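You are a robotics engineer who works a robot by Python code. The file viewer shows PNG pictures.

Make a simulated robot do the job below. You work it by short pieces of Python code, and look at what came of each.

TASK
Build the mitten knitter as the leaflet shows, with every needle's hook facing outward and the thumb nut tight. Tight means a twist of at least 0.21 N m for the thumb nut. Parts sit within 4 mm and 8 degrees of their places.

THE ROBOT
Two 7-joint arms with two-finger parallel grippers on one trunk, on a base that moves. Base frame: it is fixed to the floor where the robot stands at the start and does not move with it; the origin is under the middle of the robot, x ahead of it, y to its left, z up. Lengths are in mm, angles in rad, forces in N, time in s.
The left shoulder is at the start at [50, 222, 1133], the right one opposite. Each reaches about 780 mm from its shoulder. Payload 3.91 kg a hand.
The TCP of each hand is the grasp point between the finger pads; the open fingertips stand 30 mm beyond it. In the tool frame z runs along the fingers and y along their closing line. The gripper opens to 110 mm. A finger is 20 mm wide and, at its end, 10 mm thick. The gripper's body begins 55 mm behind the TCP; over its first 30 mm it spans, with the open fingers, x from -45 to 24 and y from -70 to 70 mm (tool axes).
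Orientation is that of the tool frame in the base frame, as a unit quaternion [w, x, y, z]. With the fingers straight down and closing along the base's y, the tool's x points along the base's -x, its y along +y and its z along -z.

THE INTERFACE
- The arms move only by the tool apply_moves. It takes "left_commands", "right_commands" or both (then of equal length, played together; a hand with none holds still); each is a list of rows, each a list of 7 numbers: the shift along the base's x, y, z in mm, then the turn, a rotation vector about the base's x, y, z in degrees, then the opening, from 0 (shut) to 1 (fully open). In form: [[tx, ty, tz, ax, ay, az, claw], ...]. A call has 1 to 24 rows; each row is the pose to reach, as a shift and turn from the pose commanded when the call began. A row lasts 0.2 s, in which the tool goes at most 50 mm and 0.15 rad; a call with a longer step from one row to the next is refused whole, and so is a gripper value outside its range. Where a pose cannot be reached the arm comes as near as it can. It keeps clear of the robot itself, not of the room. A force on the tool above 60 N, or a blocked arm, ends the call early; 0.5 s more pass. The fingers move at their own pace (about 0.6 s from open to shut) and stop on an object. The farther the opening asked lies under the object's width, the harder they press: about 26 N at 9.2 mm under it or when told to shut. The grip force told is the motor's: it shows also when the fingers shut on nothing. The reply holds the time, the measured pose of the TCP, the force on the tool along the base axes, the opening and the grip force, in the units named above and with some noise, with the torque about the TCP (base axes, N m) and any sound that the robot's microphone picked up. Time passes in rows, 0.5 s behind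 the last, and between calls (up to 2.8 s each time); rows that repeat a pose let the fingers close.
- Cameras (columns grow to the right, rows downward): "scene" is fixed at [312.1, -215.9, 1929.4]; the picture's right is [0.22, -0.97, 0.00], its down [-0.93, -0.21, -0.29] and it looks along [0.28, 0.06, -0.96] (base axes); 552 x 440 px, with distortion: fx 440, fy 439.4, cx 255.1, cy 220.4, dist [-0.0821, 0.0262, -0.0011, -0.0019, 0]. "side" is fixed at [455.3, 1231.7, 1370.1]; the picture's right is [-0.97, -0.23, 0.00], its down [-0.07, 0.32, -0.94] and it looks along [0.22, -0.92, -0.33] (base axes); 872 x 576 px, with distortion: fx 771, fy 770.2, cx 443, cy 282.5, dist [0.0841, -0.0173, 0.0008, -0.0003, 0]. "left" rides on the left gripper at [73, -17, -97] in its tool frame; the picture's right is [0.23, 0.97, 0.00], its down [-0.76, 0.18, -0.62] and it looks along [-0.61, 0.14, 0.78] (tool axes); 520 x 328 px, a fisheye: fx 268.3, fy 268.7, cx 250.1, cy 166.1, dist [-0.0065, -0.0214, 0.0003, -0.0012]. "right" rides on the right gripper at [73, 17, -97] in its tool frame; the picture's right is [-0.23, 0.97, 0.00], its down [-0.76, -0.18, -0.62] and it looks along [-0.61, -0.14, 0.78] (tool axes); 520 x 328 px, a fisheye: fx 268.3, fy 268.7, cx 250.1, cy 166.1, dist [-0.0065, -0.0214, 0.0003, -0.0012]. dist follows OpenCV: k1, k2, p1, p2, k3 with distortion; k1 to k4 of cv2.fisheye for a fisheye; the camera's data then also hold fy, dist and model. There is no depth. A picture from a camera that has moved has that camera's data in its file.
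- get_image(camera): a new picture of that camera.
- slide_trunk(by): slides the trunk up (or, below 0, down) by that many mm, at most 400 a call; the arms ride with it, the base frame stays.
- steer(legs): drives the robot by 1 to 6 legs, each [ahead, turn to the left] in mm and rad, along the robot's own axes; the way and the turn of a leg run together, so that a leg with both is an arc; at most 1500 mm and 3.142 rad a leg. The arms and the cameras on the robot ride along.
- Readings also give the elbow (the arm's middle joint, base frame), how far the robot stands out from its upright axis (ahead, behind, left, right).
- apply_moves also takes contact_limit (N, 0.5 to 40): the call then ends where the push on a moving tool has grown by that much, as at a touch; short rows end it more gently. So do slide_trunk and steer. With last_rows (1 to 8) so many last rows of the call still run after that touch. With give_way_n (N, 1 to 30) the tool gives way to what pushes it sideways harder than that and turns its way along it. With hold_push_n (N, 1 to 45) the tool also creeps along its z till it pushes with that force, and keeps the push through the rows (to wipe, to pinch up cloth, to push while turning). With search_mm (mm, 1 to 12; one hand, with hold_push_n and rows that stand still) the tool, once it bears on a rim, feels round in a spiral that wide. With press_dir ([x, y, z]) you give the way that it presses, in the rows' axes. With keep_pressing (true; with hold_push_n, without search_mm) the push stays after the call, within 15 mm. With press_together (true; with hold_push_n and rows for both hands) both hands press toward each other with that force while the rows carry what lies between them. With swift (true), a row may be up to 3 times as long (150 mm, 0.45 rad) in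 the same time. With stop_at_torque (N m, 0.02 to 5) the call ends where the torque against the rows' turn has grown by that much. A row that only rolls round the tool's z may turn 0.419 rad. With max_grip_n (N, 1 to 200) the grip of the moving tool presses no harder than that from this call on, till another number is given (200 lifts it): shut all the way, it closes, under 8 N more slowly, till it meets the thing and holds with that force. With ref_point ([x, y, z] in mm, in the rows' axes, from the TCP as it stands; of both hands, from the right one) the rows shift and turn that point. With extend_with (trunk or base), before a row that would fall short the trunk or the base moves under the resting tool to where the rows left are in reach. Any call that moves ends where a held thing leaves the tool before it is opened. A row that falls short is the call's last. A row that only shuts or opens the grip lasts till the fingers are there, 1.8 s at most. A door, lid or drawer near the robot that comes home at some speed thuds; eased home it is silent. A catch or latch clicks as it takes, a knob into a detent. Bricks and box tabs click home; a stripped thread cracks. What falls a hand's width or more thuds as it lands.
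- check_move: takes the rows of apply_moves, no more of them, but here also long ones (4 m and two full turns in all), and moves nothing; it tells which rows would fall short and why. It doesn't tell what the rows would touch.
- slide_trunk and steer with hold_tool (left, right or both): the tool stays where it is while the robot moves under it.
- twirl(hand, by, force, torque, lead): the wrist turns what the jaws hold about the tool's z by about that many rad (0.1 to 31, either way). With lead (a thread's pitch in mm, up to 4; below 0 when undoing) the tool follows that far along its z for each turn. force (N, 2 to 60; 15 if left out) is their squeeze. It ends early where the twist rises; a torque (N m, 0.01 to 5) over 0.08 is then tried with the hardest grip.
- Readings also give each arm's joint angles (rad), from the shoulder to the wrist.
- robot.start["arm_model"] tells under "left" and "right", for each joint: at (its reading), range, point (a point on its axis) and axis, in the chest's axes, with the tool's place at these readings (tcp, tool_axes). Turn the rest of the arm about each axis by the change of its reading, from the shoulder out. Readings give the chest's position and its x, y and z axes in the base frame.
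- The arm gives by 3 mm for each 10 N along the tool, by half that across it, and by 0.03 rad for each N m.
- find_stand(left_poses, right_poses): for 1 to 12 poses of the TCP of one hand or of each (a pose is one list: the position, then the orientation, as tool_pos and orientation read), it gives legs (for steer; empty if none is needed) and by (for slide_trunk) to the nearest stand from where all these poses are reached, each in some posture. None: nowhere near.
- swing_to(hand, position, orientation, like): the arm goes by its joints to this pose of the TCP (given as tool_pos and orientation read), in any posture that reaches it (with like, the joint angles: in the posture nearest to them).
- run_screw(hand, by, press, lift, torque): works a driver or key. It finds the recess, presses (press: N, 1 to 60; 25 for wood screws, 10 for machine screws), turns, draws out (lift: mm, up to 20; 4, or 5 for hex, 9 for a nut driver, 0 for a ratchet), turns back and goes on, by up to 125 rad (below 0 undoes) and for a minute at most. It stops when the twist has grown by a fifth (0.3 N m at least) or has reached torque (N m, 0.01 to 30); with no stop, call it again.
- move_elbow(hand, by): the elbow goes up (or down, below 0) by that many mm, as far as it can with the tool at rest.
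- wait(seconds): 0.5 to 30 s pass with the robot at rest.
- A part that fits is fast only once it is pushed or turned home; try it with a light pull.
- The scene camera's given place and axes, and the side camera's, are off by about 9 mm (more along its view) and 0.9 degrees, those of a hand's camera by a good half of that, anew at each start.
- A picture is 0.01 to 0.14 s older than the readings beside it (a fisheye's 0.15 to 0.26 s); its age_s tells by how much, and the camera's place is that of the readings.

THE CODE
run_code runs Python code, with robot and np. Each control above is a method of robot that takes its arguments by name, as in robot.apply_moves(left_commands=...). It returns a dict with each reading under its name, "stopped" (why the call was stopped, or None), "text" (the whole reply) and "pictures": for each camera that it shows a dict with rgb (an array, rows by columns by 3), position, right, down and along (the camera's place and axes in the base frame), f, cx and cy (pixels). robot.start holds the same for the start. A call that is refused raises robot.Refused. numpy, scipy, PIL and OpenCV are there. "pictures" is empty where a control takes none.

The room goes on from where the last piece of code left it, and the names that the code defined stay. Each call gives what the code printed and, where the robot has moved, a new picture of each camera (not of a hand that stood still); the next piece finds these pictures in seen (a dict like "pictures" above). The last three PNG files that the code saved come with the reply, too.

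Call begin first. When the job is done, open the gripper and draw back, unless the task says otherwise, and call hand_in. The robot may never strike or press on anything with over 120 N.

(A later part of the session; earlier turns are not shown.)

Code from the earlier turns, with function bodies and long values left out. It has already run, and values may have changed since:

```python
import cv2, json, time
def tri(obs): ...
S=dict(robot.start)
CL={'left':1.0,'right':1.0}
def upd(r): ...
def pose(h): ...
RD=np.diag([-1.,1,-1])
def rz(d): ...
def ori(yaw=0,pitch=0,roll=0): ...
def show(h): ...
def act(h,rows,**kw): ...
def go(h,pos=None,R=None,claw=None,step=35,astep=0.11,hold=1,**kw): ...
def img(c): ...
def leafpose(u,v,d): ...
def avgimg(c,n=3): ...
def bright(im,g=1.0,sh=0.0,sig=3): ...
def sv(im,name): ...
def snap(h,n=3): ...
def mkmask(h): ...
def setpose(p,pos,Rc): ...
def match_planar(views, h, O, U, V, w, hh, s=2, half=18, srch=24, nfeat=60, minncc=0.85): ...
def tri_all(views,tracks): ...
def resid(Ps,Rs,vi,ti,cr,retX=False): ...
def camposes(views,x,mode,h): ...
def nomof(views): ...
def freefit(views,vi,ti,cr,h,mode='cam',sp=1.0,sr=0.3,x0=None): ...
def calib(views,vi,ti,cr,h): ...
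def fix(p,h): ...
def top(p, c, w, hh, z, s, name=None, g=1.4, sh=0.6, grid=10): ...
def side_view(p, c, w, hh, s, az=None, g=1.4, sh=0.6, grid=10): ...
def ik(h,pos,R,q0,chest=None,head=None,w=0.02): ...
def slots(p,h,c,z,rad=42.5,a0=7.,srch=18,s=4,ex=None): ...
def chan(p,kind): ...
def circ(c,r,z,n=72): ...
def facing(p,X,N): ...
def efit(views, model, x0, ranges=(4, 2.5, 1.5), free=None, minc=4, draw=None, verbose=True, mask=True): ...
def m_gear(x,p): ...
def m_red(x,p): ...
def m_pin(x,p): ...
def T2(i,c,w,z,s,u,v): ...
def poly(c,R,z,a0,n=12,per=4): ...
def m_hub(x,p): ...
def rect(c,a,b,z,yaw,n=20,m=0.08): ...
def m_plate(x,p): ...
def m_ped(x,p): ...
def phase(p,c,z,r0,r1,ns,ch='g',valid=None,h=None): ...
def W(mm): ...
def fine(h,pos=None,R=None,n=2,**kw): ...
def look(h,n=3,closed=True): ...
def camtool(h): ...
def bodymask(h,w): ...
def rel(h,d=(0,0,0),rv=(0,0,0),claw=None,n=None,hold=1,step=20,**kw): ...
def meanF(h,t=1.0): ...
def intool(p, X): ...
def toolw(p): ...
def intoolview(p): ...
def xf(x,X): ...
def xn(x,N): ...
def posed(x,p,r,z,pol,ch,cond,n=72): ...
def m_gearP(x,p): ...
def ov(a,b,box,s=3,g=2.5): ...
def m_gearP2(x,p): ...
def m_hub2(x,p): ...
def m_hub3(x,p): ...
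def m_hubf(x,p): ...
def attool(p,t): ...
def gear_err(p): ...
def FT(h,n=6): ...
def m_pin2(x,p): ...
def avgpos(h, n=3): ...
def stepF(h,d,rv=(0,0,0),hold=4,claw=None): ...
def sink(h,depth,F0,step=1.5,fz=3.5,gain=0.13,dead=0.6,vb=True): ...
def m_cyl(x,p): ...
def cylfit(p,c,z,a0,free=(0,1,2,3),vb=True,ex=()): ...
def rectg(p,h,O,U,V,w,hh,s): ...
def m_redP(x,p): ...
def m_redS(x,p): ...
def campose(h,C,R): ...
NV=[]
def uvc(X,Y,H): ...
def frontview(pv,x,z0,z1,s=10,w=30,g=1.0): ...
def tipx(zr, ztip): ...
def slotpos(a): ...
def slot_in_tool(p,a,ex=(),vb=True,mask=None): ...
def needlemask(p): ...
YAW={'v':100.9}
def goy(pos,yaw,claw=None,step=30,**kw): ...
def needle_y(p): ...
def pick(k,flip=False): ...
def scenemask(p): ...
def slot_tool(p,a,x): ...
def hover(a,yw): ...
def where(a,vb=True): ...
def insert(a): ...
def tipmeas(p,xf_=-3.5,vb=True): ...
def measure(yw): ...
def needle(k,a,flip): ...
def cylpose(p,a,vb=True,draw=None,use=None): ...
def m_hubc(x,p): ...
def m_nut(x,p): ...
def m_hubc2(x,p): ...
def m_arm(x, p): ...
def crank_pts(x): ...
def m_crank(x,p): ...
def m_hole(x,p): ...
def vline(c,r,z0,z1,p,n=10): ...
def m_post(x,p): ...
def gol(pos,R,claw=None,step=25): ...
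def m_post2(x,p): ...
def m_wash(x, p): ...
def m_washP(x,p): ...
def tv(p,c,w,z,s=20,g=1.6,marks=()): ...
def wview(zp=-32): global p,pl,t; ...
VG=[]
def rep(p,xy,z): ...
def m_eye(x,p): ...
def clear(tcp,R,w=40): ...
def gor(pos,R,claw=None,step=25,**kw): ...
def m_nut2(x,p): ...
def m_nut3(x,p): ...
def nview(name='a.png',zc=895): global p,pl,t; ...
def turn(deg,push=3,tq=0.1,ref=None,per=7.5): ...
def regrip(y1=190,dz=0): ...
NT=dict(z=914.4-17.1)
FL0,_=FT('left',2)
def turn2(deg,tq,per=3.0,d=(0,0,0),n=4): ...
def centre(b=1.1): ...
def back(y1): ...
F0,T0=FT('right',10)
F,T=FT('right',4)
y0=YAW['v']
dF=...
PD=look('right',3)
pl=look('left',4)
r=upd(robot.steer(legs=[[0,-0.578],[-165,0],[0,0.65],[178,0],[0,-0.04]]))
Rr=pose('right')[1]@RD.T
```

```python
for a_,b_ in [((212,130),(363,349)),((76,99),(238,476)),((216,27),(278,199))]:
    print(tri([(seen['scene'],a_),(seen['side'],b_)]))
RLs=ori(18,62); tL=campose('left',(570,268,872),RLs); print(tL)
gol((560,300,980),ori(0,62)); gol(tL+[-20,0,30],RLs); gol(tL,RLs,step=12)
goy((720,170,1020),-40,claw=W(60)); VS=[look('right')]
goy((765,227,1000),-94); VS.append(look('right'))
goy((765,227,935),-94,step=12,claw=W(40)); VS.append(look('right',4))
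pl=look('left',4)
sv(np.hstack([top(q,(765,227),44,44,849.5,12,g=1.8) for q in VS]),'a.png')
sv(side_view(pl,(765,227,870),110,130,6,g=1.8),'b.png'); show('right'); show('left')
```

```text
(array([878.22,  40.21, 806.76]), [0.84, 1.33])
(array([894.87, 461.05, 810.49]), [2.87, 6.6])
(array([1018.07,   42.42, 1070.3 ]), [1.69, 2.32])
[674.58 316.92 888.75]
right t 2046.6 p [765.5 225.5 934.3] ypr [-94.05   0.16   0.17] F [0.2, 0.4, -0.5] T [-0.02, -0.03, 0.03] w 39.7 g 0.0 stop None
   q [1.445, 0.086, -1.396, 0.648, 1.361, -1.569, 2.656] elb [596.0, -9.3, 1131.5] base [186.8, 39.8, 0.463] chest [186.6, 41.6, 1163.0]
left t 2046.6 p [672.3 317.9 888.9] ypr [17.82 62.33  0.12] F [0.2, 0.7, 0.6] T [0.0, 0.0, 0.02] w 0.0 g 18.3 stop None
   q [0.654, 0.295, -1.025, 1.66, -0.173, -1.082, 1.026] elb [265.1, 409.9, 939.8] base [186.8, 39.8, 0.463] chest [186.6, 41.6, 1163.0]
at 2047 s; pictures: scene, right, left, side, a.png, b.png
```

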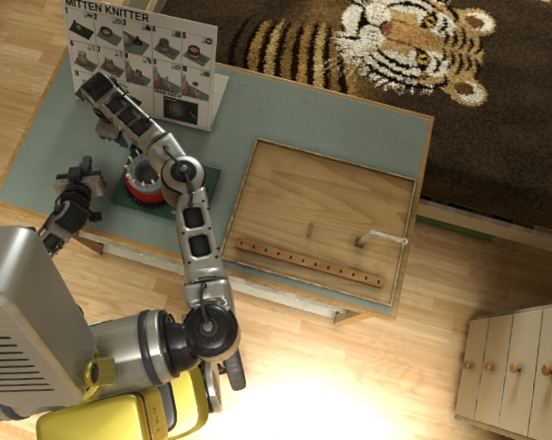

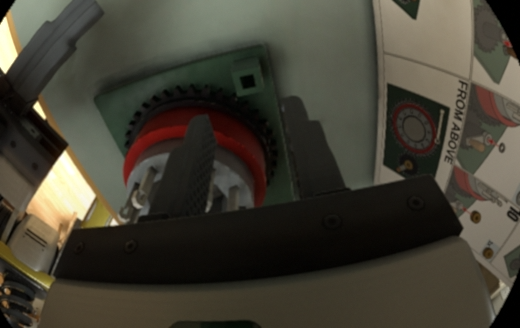

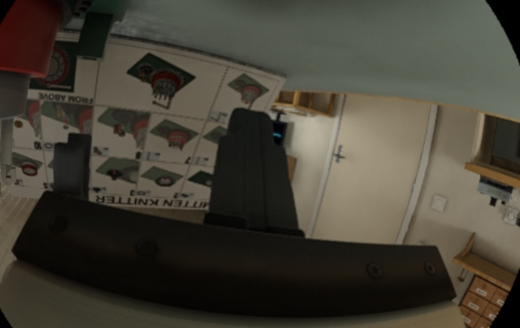

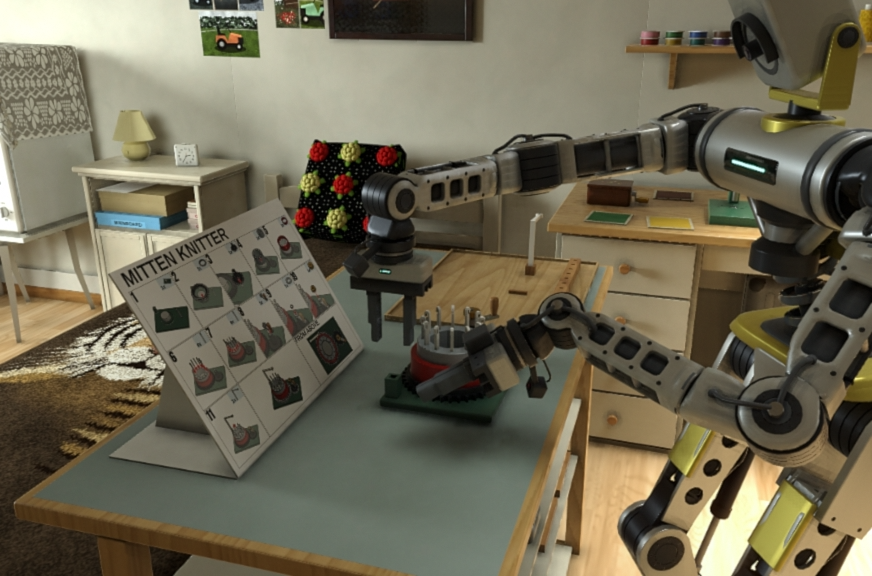

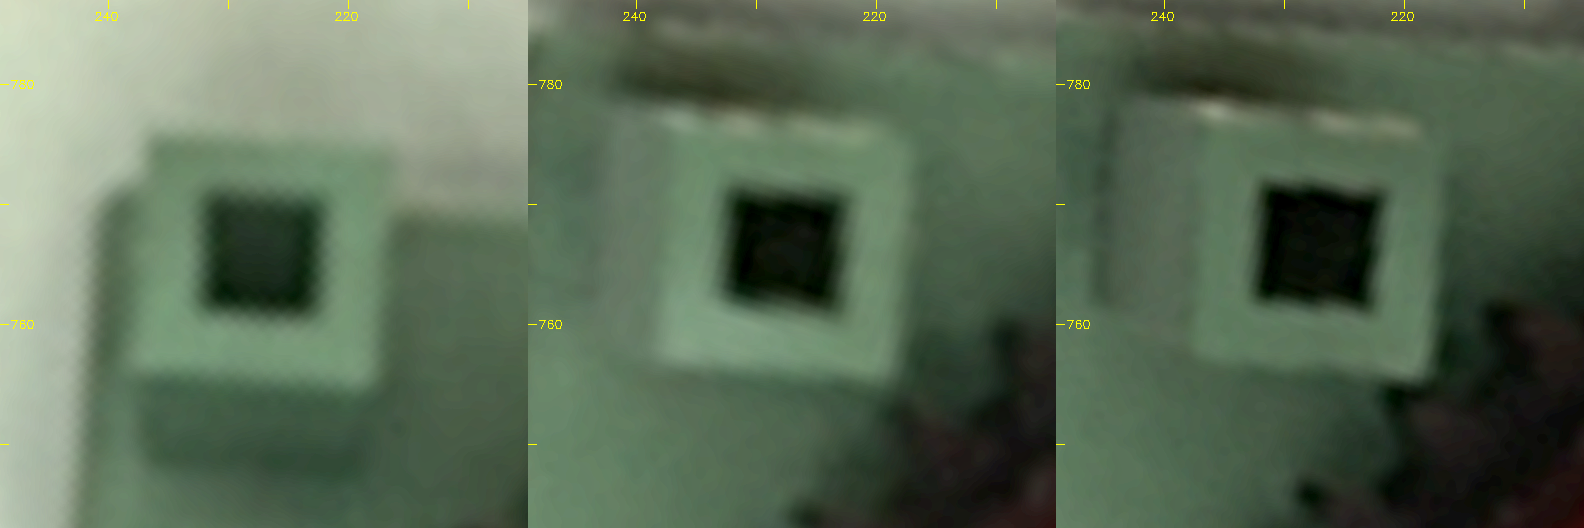

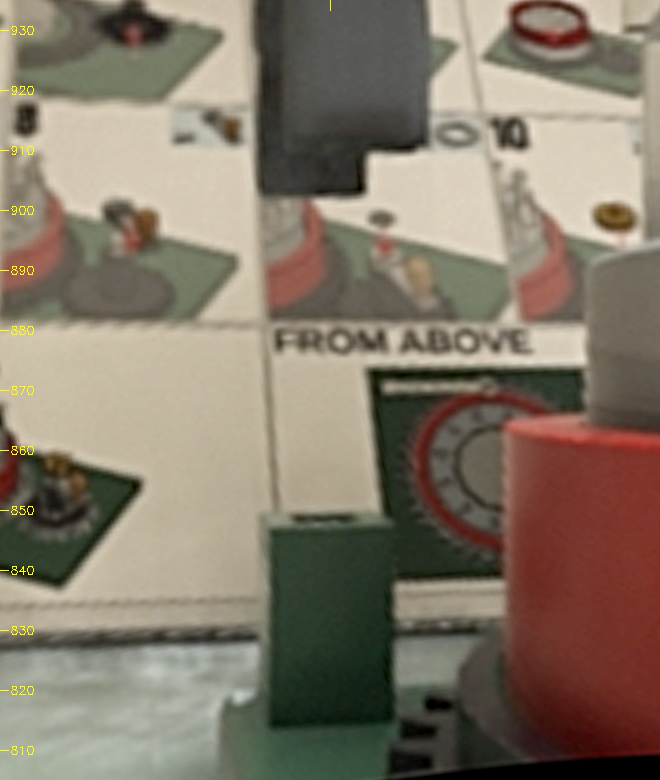

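```python
def m_sock(x,p):
    X,N=rect(x,x[3],x[3],x[2],x[4],n=10,m=0.12); return [(X,N,1,'gr',np.ones(len(X),bool))]
xs=efit(VS,m_sock,[766,227.2,849.3,4.9,-4.3],ranges=(2.5,1.5,1.5))
for q in VS: efit([q],m_sock,xs,free=[0,1,3,4],ranges=(2.5,1.5,1.5))
goy((765,227,1030),-94)
goy((700,-100,1040),-94); goy((636,-380,1010),-94,claw=W(30))
VG2=[look('right')]
goy((636.2,-427,965),-94,step=12); VG2.append(look('right',4)); show('right')
sv(np.hstack([bright(cv2.resize(q['rgb'][0:220,170:330],None,fx=4,fy=4,interpolation=cv2.INTER_CUBIC),1.0) for q in VG2]),'a.png')
sv(np.hstack([top(q,(634,-462),110,40,927,7,g=1.0) for q in VG2]),'b.png')
```

```text
fit [766.16 227.06 848.39   4.94  -4.37] n 120 med 0.26
fit [765.99 227.14 848.39   4.99  -4.41] n 40 med 0.12
fit [765.97 227.31 848.39   4.87  -3.18] n 40 med 0.11
fit [766.32 226.79 848.39   4.96  -5.15] n 40 med 0.1
right t 2055.9 p [ 636.6 -427.   965.5] ypr [-93.73  -0.08   0.08] F [1.1, 0.2, -0.4] T [0.01, -0.02, -0.02] w 29.7 g 0.0 stop None
   q [1.246, 2.044, -1.44, 1.662, 1.705, -1.4, 1.712] elb [352.2, -428.2, 1206.2] base [186.8, 39.8, 0.463] chest [185.3, 42.5, 1162.9]
at 2056 s; pictures: scene, right, side, a.png, b.png
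```

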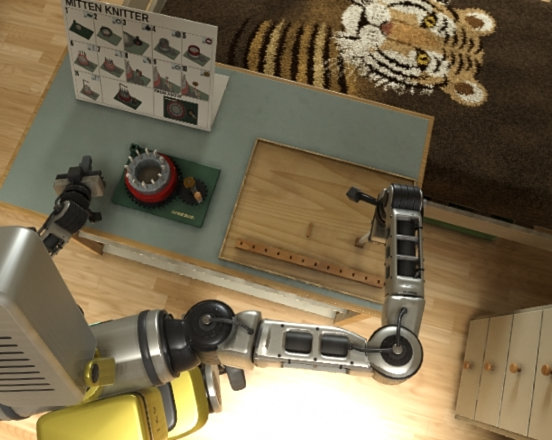

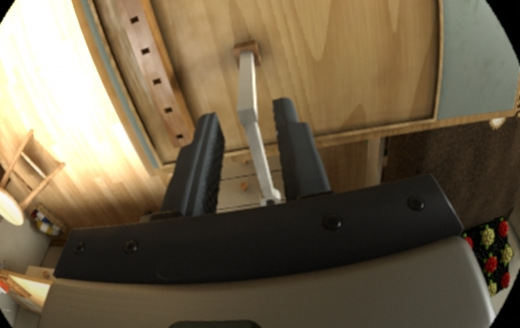

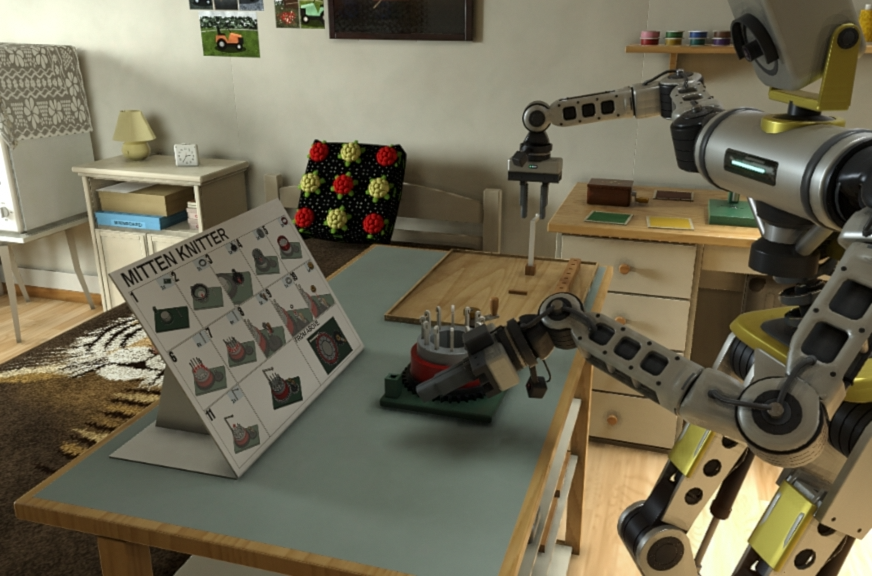

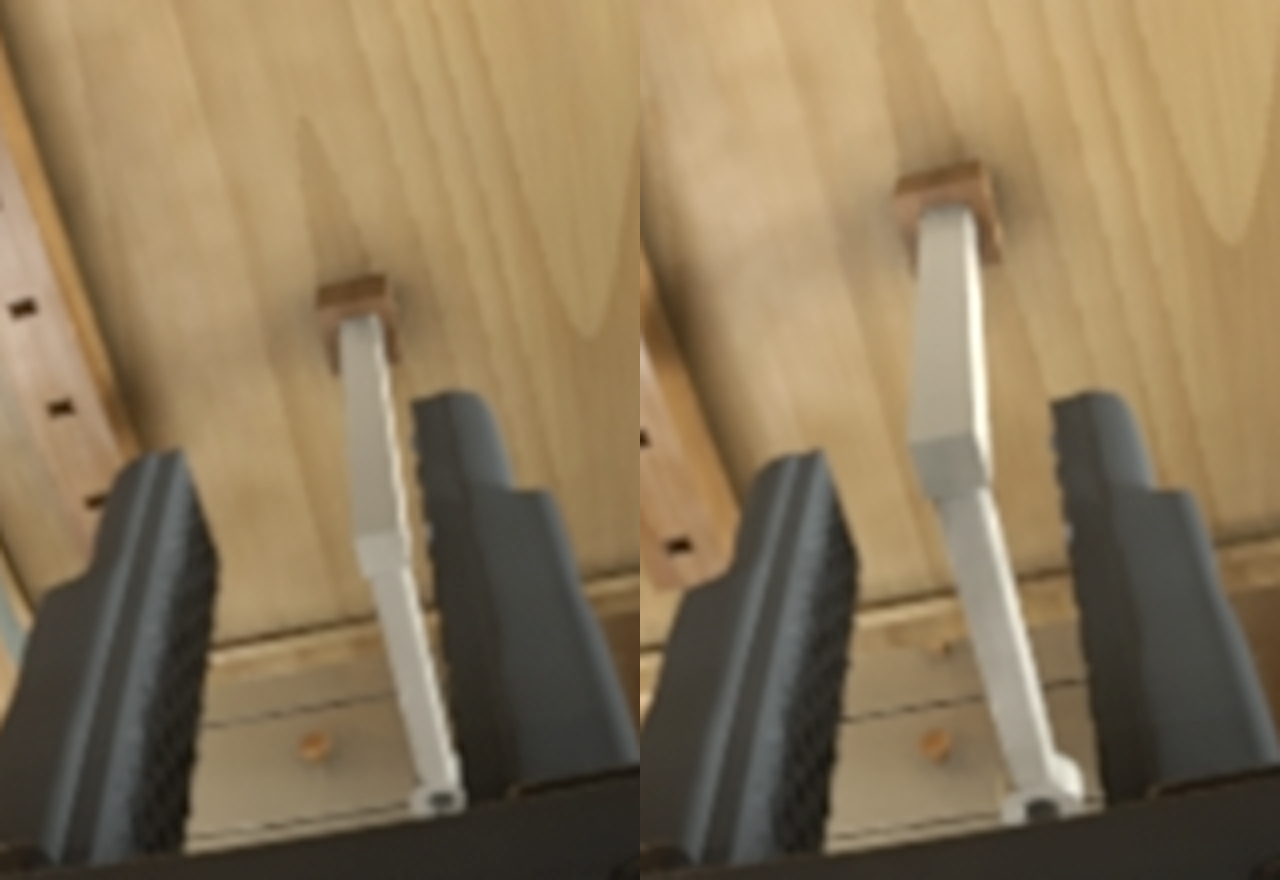

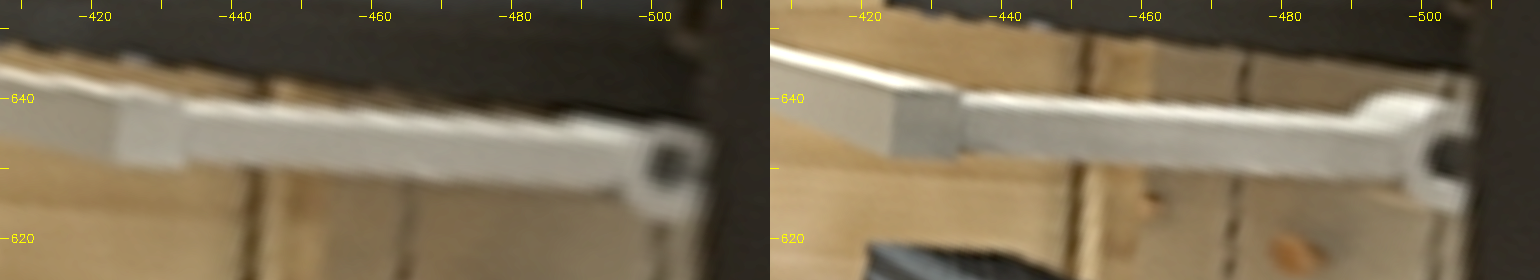

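```python
def m_gpost(x,p,z0=835,z1=915,zb=830,zt=927):
    # x: bx,by,tx,ty,half,yaw
    R=rz(x[5]); zs=np.linspace(z0,z1,14); C=np.array([np.r_[x[:2]+(x[2:4]-x[:2])*(z-zb)/(zt-zb),z] for z in zs])
    d=C.mean(0)-p['position']; d[2]=0; d/=np.linalg.norm(d); s=np.array([-d[1],d[0],0]); out=[]
    cs=np.array([R@[a,b,0] for a in(1,-1) for b in(1,-1)])*x[4]
    for sg in(1,-1):
        k=np.argmax(sg*((C.mean(0)+cs-p['position'])@s)/((C.mean(0)+cs-p['position'])@d)); X=C+cs[k]
        out.append((X,(np.tile(sg*s,(len(X),1)),np.tile([0,0,1.],(len(X),1))),-1,'b',np.ones(len(X),bool)))
    return out
xg=efit(VG[:2]+VG2+[NV[2],NV[3]],m_gpost,[636,-427,636,-429,4.9,-3.5],free=[0,1,2,3,4],draw='a.png')
xg2=efit(VG[:2]+VG2,m_gpost,xg,free=[0,1,2,3,4])
print('lean deg',np.degrees((xg[2:4]-xg[:2])/97),np.degrees((xg2[2:4]-xg2[:2])/97))
sv(side_view(NV[3],(636,-450,870),140,150,5,az=0,g=1.0),'b.png')
```

```text
fit [ 636.41 -421.36  636.84 -428.23    5.2    -3.5 ] n 140 med 0.25
fit [ 636.61 -421.3   636.77 -428.16    5.26   -3.5 ] n 91 med 0.33
lean deg [ 0.26 -4.06] [ 0.1  -4.05]
at 2056 s; pictures: a.png, b.png
```

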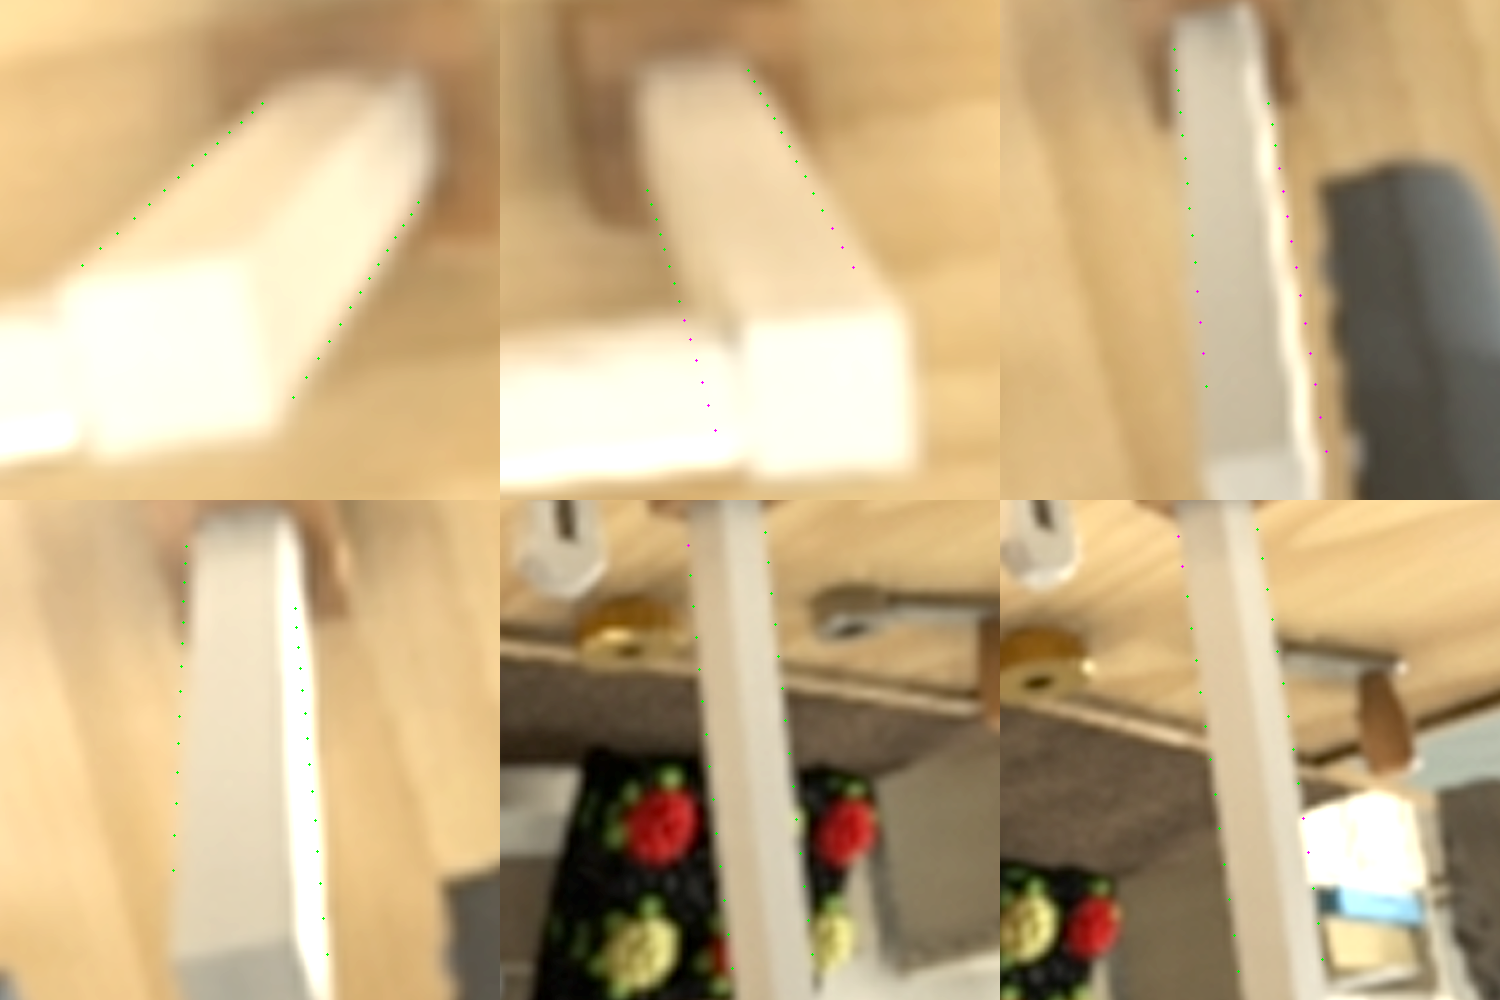

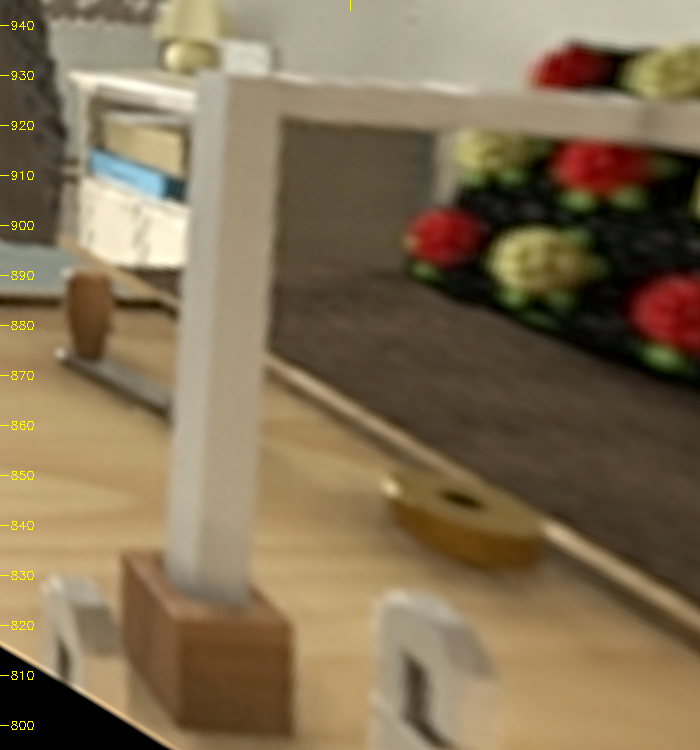

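```python
RG=ori(-93.5,-4.05); ax=RG[:,2]; TG=np.array([636.7,-428.3,929.5])
gor(TG-36*ax,RG,claw=W(24),step=8)
F0,T0=FT('right',3)
gor(TG,RG,step=5,contact_limit=3)
p=look('right',3); t,Rt=toolw(p); print(t)
xg3=efit([p],m_gpost,xg2,free=[0,2],mask=False,ranges=(3,2,1.5))
pv=intoolview(p); im0=frontview(pv,-5,-110,10,s=6,w=40)
sv(np.hstack([im0,bright(cv2.resize(p['rgb'][20:200,180:320],None,fx=4,fy=4,interpolation=cv2.INTER_CUBIC),1.0)]),'a.png'); show('right')
```

```text
[ 636.42 -430.3   928.64]
fit [ 636.9  -421.3   636.61 -428.16    5.26   -3.5 ] n 21 med 0.3
right t 2060.8 p [ 635.3 -429.5  928.5] ypr [-93.48  -4.14   0.12] F [-0.3, -0.2, -0.1] T [0.03, 0.02, 0.01] w 23.7 g 0.1 stop None
   q [1.257, 2.018, -1.573, 1.6, 1.777, -1.276, 1.637] elb [359.2, -428.3, 1195.1] base [186.8, 39.8, 0.463] chest [185.3, 42.5, 1162.9]
at 2061 s; pictures: scene, right, side, a.png
```

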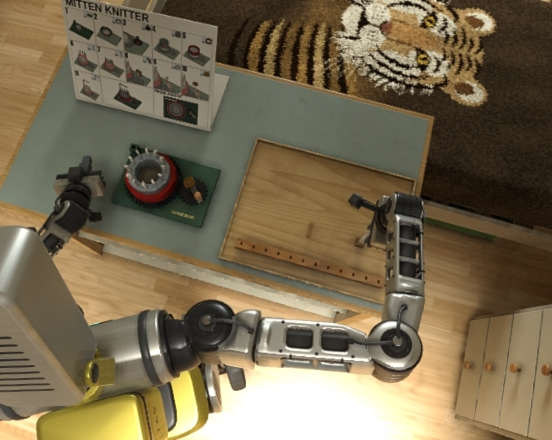

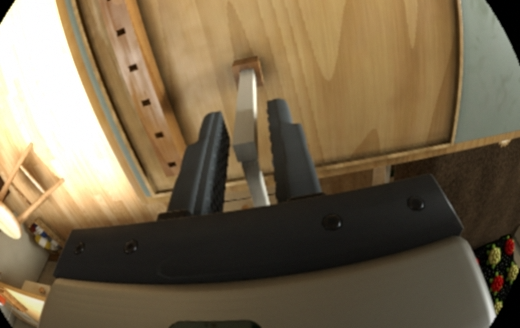

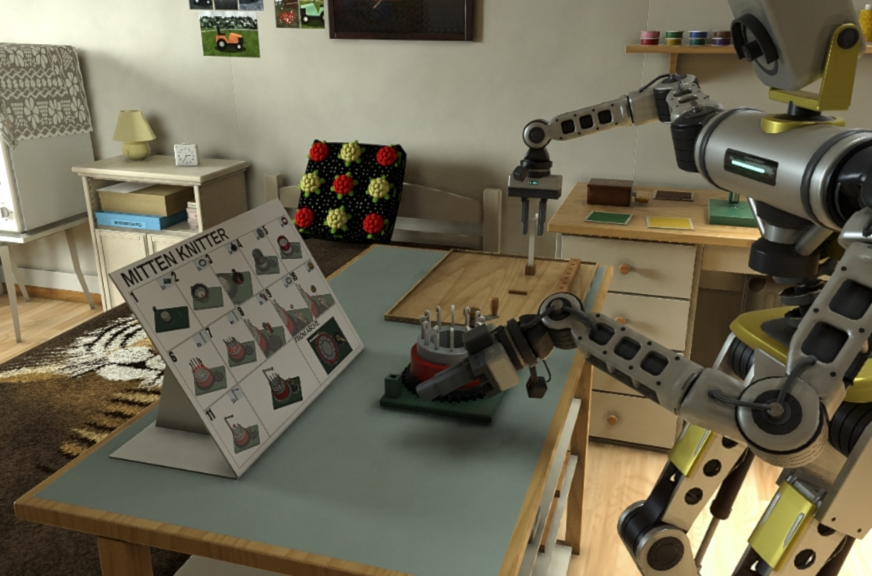

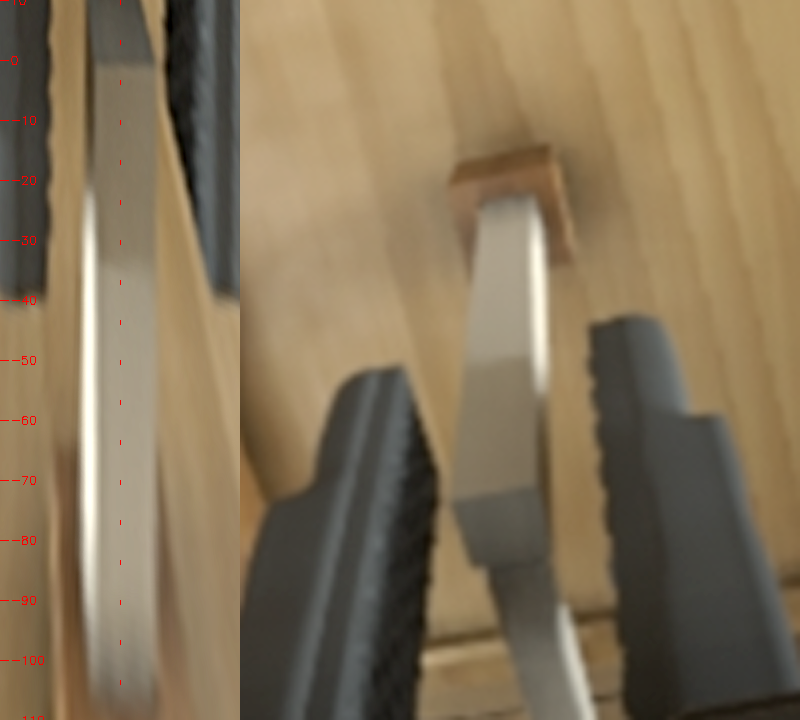

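```python
rel('right',(-0.4,1.6,0),n=1,hold=2)
F0,T0=FT('right',3)
rel('right',claw=W(13),n=2,hold=1); rel('right',claw=0,n=1,hold=3); F,T=FT('right',3); dF=F-F0; print(S['right_gripper_width'],dF,T-T0)
assert 7.5<S['right_gripper_width']<11
PG_0=look('right',2)
for i in range(5):
    F,T=stepF('right',-2*ax+np.r_[np.clip(dF[:2]*0.2,-.6,.6)*(np.linalg.norm(dF[:2])>0.5),0]); dF=F-F0; print(pose('right')[0],dF)
    if np.linalg.norm(dF)>5: break
PG_1=look('right',2)
sv(np.hstack([bright(cv2.resize(q['rgb'][20:200,180:320],None,fx=4,fy=4,interpolation=cv2.INTER_CUBIC),1.0) for q in (PG_0,PG_1)]),'a.png')
```

```text
9.4 [-0.45 -0.43 -0.07] [-0.01  0.    0.01]
[ 636.3 -427.   929.9] [-0.19 -0.26 -0.29]
[ 635.4 -427.1  931.4] [-0.13 -0.37 -0.33]
[ 635.2 -427.8  933.3] [-0.51 -0.08 -0.35]
[ 636.4 -427.8  935.7] [ 0.01 -0.06 -0.26]
[ 636.  -426.4  937.6] [-0.07  0.36 -0.19]
at 2073 s; pictures: scene, right, side, a.png
```

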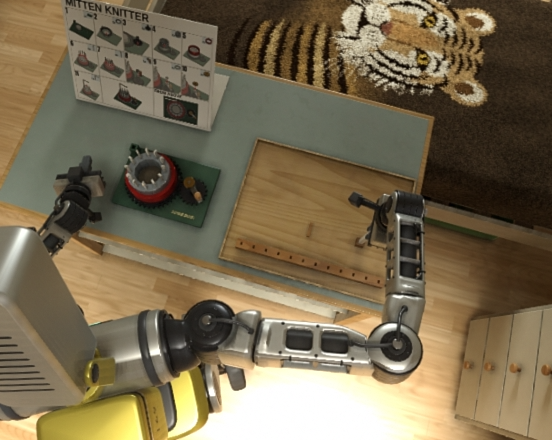

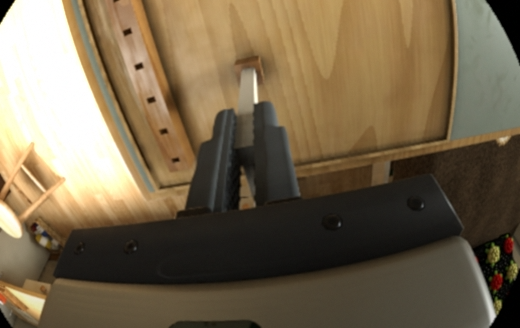

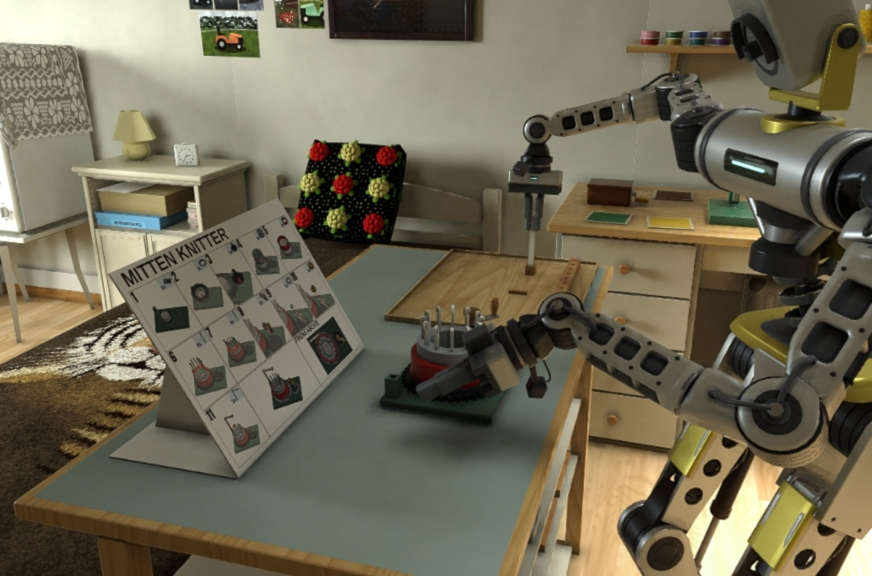

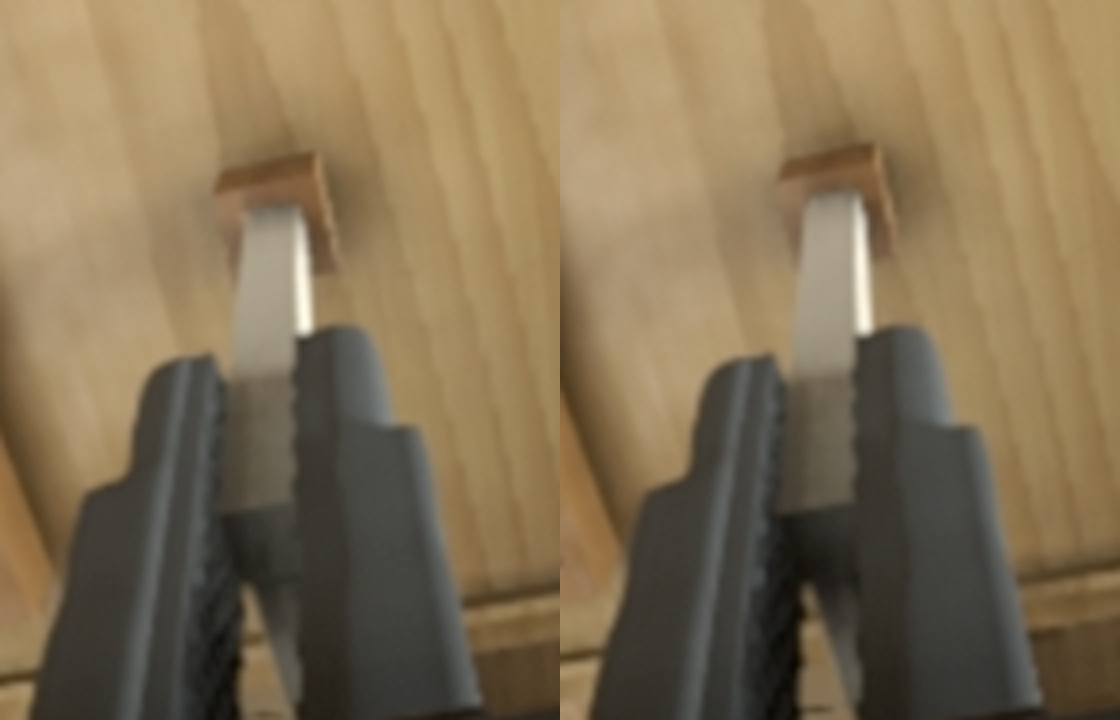

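```python
r=rel('right',-24*ax,step=4,contact_limit=3); assert not r['stopped']
gor((640,-425,1010),ori(-94.3),step=15); YAW['v']=-94.3
PG_2=look('right',4)
goy((720,-200,1068),-94.3,step=22); goy((775,120,1068),-94.3,step=22); goy((766,227,1050),-94.3,step=15)
goy((766,227,990),-94.3,step=10,contact_limit=3)
pl=look('left',4); p=look('right',4); t,Rt=toolw(p); print(t); show('right')
sv(np.hstack([side_view(pl,(766,227,885),70,130,6,g=1.6),frontview(intoolview(PG_2),-5,-130,0,s=6,w=40),bright(cv2.resize(p['rgb'][0:130,190:310],None,fx=6,fy=6,interpolation=cv2.INTER_CUBIC),1.5)]),'a.png')
```

```text
[766.65 227.32 990.26]
right t 2089.2 p [766.3 227.7 989.8] ypr [-94.46  -0.3   -0.66] F [-1.3, 0.8, -1.2] T [0.01, -0.02, -0.01] w 9.4 g 25.8 stop None
   q [1.461, 0.051, -1.094, 0.634, 1.133, -1.751, 2.627] elb [590.8, 0.6, 1135.5] base [186.8, 39.8, 0.463] chest [184.8, 41.9, 1160.8]
at 2089 s; pictures: scene, right, side, a.png
```

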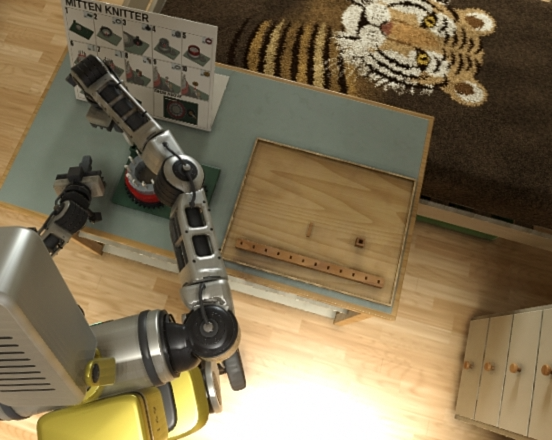

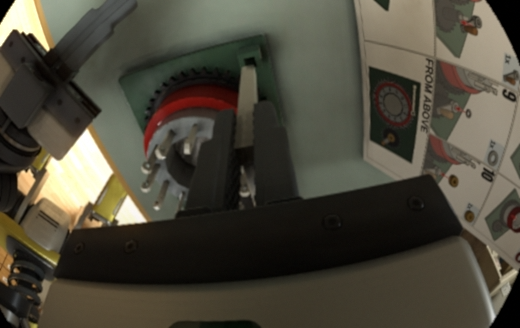

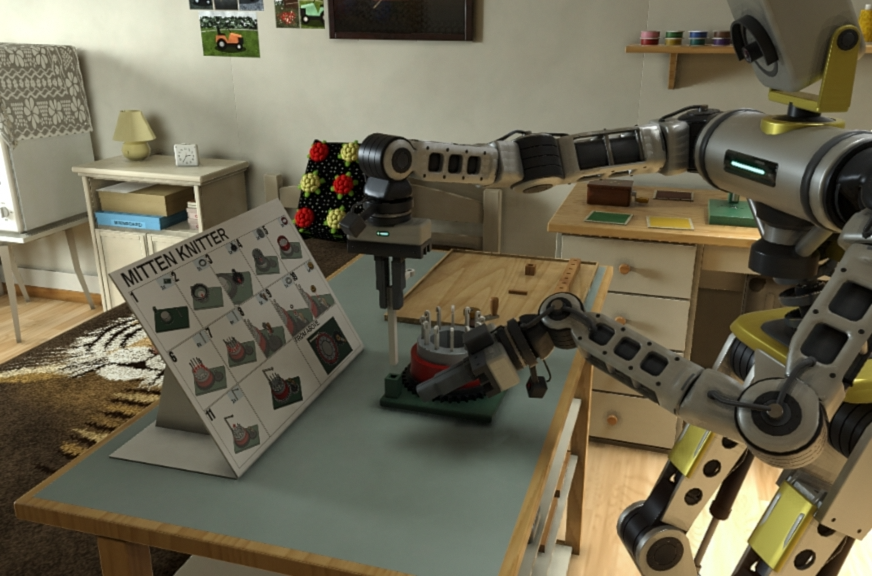

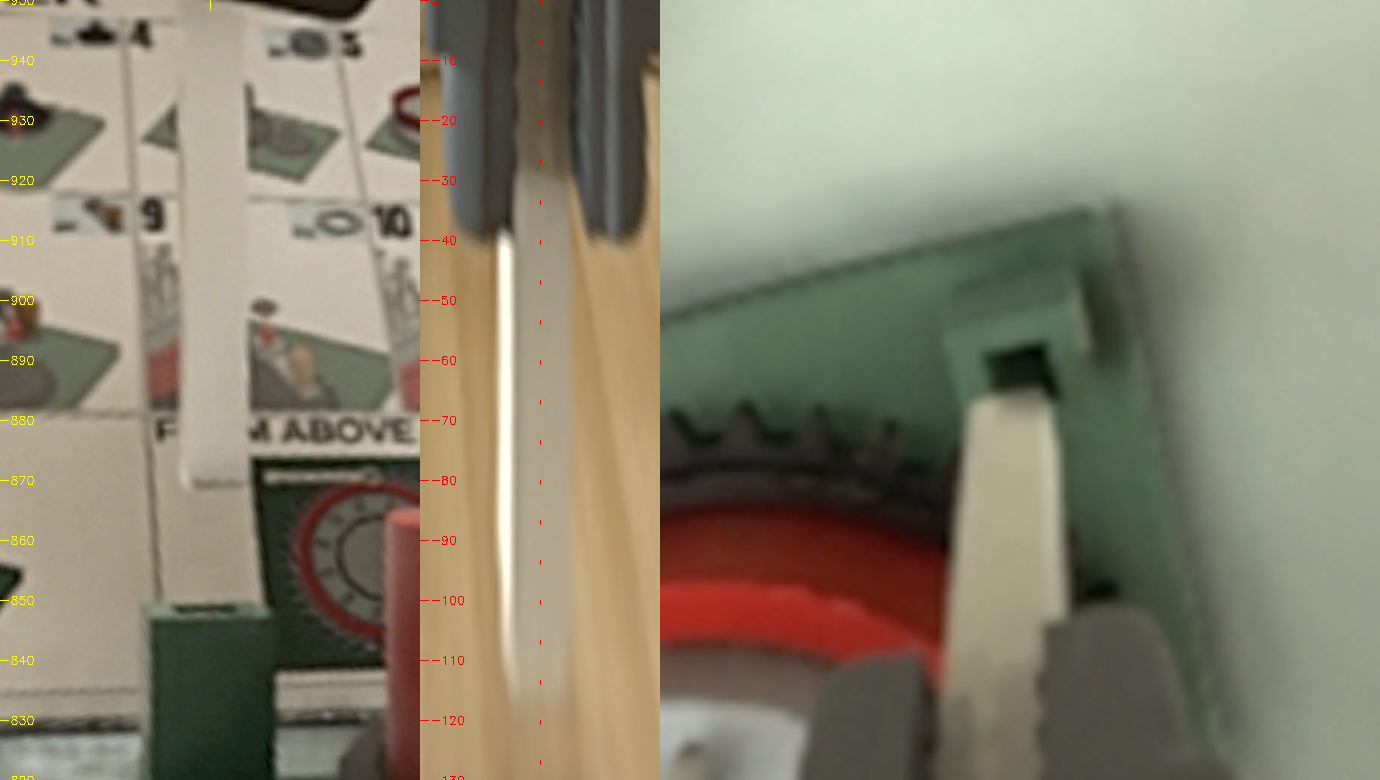

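```python
go('right',None,ori(-94.3)); rel('right',(0,0.8,-16),step=4,hold=2)
def gview():
    global pl,p,t
    pl=look('left',4); p=look('right',4); t,Rt=toolw(p); show('right'); print('t',t)
    zs=848.6-t[2]
    sv(np.hstack([side_view(pl,(766,227,856),36,40,18,g=1.7),tv(p,(0,0),36,zs,20,g=1.7),frontview(intoolview(p),-5,-135,-95,s=18,w=20,g=1.7)]),'a.png')
gview()
```

```text
right t 2092.2 p [766.9 227.2 972.6] ypr [-94.46  -0.     0.  ] F [0.5, -0.1, 0.4] T [0.02, 0.02, -0.01] w 9.4 g 25.8 stop None
   q [1.447, 0.059, -1.161, 0.641, 1.173, -1.705, 2.637] elb [592.4, -0.3, 1134.2] base [186.8, 39.8, 0.463] chest [184.8, 41.9, 1161.3]
t [767.91 227.5  972.85]
at 2092 s; pictures: scene, right, side, a.png
```

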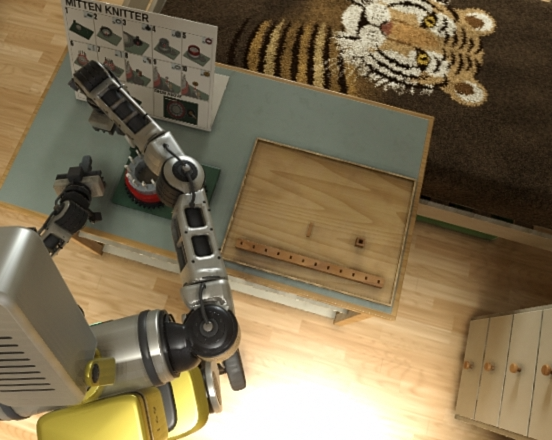

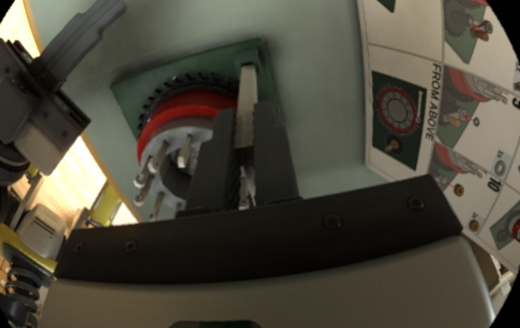

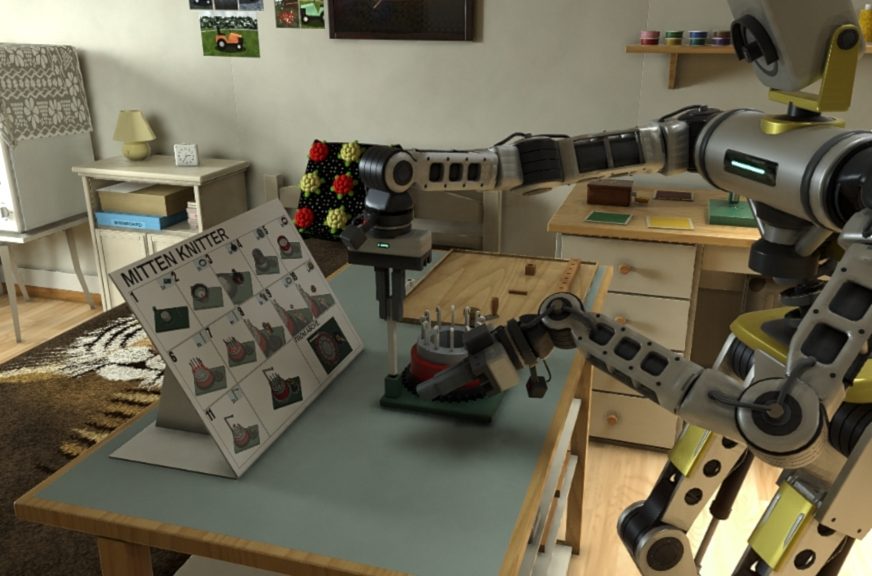

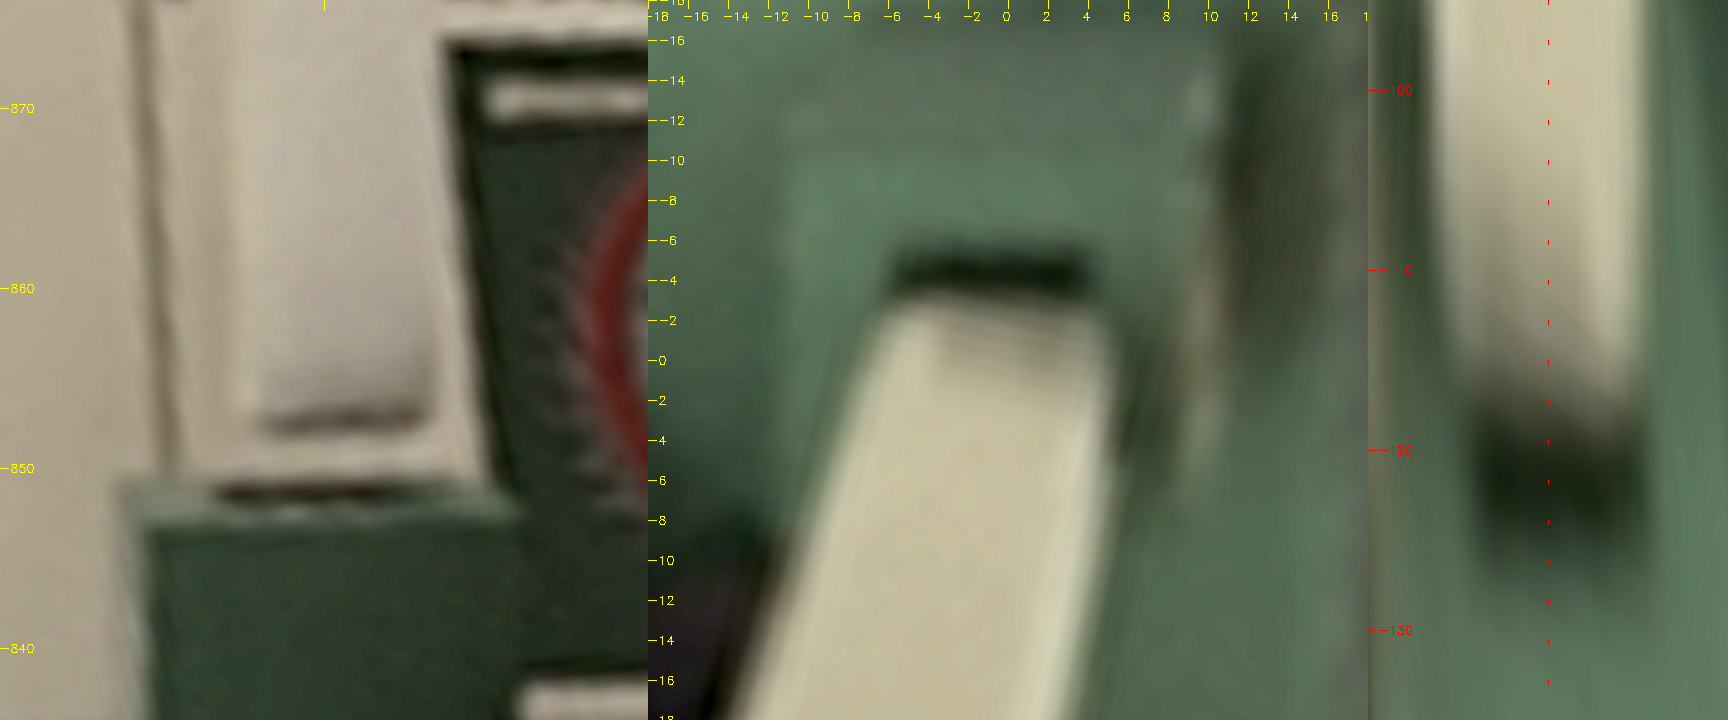

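```python
F0,T0=FT('right',4)
rel('right',rz(-94.3)@[-1.0,-0.4,-2.0],n=2,hold=2); print(meanF('right')-F0)
gview()
```

```text
[ 0.12  0.01 -0.  ]
right t 2097.1 p [766.6 228.2 971.3] ypr [-94.46  -0.     0.  ] F [-1.0, 0.7, -0.4] T [0.03, 0.02, -0.02] w 9.4 g 25.9 stop None
   q [1.445, 0.056, -1.162, 0.634, 1.169, -1.7, 2.637] elb [594.8, -0.8, 1133.2] base [186.8, 39.8, 0.463] chest [184.8, 41.9, 1161.3]
t [767.15 227.57 971.25]
at 2097 s; pictures: scene, side, a.png
```

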